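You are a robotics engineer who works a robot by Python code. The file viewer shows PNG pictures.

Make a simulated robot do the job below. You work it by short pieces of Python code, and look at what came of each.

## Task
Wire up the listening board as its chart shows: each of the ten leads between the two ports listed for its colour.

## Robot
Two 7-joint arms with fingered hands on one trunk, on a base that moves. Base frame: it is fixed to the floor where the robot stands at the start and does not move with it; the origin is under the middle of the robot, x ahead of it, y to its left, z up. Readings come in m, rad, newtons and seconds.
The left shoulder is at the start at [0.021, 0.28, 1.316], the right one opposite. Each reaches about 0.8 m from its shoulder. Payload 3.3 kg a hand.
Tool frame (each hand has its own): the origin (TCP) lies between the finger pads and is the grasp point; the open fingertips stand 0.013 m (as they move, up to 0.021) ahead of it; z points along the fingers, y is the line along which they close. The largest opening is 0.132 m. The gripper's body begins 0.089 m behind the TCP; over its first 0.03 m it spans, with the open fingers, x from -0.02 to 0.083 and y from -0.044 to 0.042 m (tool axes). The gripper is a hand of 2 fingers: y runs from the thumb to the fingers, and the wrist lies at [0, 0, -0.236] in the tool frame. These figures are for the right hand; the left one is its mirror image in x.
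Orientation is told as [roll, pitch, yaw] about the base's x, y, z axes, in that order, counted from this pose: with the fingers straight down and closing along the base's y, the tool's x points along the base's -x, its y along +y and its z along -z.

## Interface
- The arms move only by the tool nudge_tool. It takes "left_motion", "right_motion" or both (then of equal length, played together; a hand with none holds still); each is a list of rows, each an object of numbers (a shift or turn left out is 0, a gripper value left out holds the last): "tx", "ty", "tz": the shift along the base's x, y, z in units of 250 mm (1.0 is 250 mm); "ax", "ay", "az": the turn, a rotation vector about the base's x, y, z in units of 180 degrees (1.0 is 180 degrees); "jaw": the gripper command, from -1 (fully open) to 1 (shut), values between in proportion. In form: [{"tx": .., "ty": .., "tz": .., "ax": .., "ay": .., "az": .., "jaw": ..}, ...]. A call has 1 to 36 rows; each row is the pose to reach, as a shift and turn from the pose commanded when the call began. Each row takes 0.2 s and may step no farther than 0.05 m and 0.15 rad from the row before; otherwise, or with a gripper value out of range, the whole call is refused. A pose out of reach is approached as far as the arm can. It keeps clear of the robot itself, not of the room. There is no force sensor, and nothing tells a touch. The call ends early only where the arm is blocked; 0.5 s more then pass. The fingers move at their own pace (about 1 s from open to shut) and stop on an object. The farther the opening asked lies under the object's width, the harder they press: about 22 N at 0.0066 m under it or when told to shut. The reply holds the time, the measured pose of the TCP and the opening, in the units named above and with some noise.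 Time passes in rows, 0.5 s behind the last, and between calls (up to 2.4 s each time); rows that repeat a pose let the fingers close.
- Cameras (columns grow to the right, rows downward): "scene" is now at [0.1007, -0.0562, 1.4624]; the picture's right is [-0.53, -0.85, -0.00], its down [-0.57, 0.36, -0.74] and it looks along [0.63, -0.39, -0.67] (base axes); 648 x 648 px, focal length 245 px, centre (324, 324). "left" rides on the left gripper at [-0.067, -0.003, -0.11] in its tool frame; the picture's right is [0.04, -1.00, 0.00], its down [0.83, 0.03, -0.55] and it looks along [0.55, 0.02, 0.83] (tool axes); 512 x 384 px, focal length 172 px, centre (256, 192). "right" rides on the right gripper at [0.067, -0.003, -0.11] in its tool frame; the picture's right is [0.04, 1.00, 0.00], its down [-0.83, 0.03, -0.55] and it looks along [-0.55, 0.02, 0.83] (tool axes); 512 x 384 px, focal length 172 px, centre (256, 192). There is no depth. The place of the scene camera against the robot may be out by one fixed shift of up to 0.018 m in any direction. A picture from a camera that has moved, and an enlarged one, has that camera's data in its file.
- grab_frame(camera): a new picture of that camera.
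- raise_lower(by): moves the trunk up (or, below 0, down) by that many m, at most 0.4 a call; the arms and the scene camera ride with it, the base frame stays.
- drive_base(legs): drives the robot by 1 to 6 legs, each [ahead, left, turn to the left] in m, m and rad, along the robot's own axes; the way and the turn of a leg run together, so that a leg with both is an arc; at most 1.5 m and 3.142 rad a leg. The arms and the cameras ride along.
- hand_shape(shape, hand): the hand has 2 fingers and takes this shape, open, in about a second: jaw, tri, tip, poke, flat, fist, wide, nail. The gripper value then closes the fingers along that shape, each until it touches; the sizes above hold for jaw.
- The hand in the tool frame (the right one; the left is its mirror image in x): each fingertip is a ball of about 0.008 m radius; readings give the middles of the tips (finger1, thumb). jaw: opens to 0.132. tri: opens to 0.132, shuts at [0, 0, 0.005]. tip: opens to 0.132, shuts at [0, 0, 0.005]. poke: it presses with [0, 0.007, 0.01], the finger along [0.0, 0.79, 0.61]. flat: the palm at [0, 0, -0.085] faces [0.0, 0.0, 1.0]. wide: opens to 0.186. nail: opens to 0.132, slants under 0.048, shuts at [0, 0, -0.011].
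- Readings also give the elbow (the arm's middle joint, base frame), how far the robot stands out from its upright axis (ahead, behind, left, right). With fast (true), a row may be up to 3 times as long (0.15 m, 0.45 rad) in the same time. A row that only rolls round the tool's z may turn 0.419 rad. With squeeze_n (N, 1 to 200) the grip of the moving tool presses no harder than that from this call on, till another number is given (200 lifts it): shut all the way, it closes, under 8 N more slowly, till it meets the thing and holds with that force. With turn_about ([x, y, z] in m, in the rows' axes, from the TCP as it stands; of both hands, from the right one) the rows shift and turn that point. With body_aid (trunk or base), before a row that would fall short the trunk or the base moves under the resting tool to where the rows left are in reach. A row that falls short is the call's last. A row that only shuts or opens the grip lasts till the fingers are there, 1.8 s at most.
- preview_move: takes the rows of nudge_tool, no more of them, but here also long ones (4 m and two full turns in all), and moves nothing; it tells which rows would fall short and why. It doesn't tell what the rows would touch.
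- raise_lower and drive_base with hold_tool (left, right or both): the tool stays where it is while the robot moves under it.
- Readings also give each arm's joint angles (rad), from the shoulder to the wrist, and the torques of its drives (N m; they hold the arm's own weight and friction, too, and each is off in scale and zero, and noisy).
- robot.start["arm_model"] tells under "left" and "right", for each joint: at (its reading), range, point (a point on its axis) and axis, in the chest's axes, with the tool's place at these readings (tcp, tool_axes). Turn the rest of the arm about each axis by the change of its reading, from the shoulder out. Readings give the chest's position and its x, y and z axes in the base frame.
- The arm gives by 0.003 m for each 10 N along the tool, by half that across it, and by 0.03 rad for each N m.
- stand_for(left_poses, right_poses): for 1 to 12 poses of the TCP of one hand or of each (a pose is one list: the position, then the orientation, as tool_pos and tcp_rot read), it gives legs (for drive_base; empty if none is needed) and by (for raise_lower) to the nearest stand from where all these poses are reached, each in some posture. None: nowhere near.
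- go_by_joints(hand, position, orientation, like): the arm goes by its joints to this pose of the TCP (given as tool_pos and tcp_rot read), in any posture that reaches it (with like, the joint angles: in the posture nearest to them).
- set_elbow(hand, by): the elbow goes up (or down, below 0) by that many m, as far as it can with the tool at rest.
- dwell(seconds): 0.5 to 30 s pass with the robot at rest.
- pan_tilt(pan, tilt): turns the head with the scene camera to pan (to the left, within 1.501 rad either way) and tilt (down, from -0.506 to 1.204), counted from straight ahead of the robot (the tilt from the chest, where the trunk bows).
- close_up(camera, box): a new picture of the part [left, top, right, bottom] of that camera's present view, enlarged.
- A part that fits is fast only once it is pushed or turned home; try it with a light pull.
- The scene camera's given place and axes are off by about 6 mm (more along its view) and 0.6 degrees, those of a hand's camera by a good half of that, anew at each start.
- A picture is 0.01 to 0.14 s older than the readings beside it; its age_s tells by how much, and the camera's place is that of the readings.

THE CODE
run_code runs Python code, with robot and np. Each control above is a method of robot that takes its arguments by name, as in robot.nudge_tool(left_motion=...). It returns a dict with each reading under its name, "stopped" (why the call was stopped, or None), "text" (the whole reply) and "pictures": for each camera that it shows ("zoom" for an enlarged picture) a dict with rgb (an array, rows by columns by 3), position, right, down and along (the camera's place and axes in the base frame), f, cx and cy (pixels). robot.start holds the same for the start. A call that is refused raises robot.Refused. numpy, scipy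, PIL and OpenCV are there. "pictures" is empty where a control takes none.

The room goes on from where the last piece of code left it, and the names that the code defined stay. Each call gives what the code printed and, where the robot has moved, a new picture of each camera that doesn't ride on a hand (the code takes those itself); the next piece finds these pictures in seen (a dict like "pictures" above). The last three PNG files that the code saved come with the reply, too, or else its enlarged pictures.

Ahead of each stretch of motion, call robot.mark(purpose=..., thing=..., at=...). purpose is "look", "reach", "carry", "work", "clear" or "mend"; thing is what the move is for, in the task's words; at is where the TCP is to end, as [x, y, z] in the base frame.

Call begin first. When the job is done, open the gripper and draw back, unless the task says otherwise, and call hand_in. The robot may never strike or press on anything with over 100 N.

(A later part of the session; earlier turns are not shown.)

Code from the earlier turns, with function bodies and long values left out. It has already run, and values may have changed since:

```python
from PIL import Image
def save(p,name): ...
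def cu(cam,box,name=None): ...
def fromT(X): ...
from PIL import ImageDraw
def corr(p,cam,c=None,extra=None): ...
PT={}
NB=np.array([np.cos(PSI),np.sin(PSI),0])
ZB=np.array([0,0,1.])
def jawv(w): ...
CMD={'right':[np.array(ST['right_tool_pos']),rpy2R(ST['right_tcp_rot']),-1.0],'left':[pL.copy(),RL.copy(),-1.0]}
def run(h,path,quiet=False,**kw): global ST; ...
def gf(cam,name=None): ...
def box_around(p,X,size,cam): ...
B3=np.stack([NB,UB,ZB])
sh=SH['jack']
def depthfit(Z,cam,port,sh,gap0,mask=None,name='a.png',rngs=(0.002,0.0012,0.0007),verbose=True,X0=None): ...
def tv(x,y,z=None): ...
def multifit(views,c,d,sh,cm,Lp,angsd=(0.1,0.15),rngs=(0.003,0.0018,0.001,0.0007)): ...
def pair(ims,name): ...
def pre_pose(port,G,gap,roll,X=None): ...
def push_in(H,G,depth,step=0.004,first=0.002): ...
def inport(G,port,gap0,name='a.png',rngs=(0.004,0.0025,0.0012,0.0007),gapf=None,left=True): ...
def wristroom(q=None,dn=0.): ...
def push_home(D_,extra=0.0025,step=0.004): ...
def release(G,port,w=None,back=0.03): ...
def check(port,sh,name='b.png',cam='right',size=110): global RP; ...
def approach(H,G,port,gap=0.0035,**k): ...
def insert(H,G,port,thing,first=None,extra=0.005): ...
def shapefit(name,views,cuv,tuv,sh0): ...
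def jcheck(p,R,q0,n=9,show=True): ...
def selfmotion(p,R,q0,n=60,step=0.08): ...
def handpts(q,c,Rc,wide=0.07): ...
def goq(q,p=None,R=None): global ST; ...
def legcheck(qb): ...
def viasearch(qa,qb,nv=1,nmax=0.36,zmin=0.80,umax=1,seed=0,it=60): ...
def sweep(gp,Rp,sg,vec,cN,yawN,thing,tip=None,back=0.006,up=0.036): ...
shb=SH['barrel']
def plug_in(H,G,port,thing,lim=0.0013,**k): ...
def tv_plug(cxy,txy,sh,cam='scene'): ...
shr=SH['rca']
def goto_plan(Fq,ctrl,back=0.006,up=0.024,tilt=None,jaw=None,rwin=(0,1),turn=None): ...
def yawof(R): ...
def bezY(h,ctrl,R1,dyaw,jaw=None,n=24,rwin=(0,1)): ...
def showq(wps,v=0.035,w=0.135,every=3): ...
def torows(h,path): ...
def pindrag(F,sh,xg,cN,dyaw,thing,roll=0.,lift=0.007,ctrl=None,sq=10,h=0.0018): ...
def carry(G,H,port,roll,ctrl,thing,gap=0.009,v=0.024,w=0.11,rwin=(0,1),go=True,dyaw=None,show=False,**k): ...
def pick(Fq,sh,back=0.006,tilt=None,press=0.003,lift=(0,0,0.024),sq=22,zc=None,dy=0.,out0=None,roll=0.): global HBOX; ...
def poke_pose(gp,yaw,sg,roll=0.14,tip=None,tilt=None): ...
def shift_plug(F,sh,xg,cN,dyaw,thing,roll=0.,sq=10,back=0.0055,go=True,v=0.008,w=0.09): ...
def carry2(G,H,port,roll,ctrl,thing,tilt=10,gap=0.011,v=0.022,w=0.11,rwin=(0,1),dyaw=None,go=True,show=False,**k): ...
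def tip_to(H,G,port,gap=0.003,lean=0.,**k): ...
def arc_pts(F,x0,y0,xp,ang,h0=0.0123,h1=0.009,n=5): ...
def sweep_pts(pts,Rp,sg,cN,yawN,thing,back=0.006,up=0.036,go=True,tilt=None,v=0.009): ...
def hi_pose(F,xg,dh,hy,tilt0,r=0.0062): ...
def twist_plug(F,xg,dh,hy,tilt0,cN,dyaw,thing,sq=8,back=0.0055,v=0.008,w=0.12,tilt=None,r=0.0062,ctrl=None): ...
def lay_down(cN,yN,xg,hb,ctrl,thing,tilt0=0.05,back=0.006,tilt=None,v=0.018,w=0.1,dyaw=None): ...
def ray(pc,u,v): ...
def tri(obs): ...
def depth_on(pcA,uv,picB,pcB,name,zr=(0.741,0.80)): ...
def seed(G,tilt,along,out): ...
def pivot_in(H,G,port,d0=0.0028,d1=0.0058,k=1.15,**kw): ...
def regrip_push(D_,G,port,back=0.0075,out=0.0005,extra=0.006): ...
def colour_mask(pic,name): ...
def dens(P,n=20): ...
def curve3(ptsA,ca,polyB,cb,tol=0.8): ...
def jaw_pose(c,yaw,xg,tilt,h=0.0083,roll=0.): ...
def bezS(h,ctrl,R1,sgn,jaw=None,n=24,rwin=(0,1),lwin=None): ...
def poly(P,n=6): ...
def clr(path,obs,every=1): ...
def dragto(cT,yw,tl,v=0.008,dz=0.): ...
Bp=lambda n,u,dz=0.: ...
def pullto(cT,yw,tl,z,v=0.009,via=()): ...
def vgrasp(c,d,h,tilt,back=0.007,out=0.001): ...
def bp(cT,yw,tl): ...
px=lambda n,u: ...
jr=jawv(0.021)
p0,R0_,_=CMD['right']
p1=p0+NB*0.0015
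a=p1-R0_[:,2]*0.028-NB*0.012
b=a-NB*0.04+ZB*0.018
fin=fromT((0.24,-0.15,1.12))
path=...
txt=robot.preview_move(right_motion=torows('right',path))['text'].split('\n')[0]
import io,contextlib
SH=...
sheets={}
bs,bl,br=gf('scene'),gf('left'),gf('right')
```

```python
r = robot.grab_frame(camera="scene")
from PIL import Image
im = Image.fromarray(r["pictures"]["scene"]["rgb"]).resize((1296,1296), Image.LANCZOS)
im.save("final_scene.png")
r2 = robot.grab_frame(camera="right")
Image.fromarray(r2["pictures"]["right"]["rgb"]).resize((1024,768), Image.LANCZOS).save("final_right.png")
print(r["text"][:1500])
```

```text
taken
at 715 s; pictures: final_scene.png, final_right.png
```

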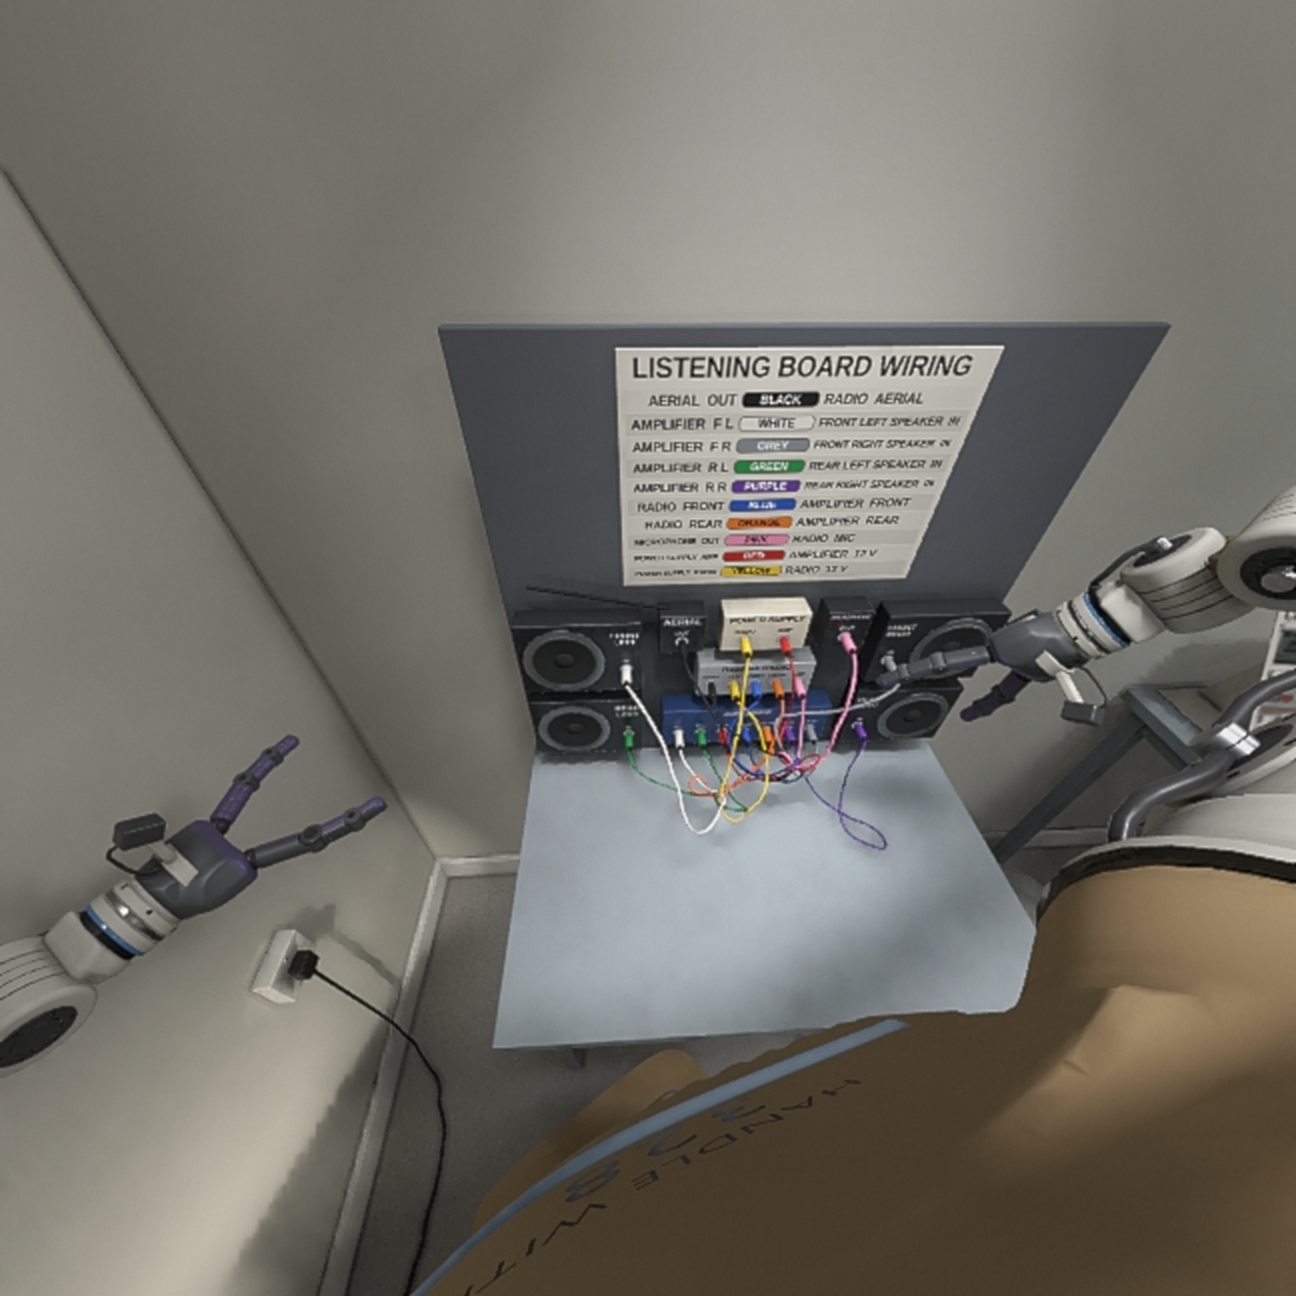

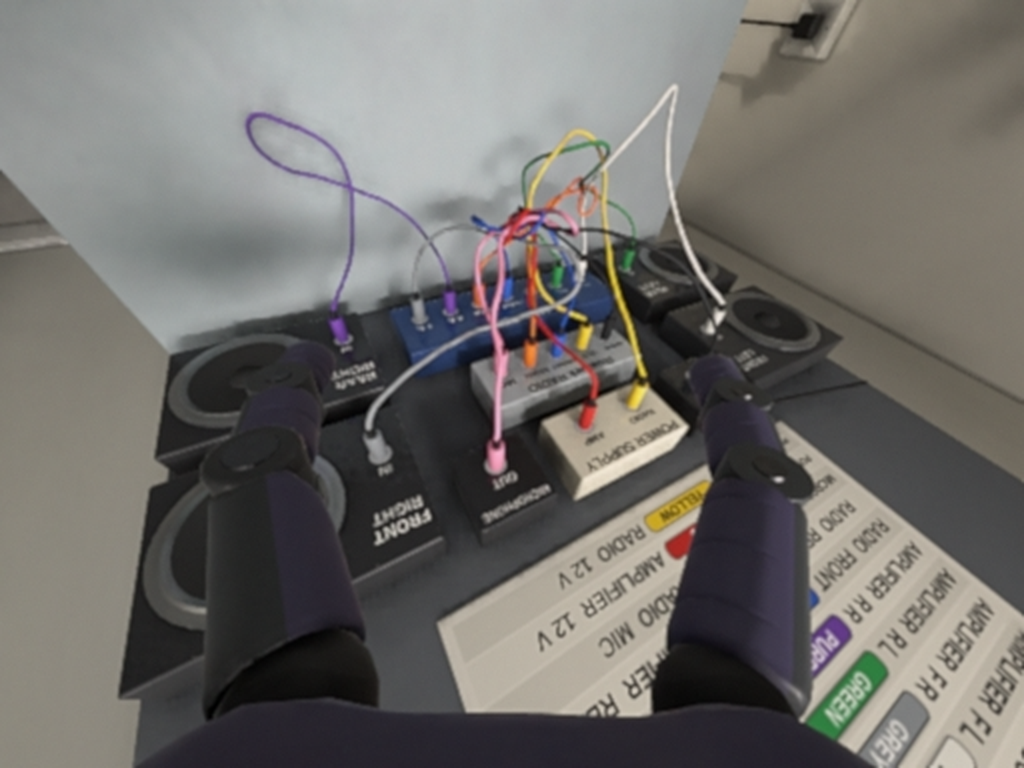

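Request:
hand_in()

```text
Handed in.
```

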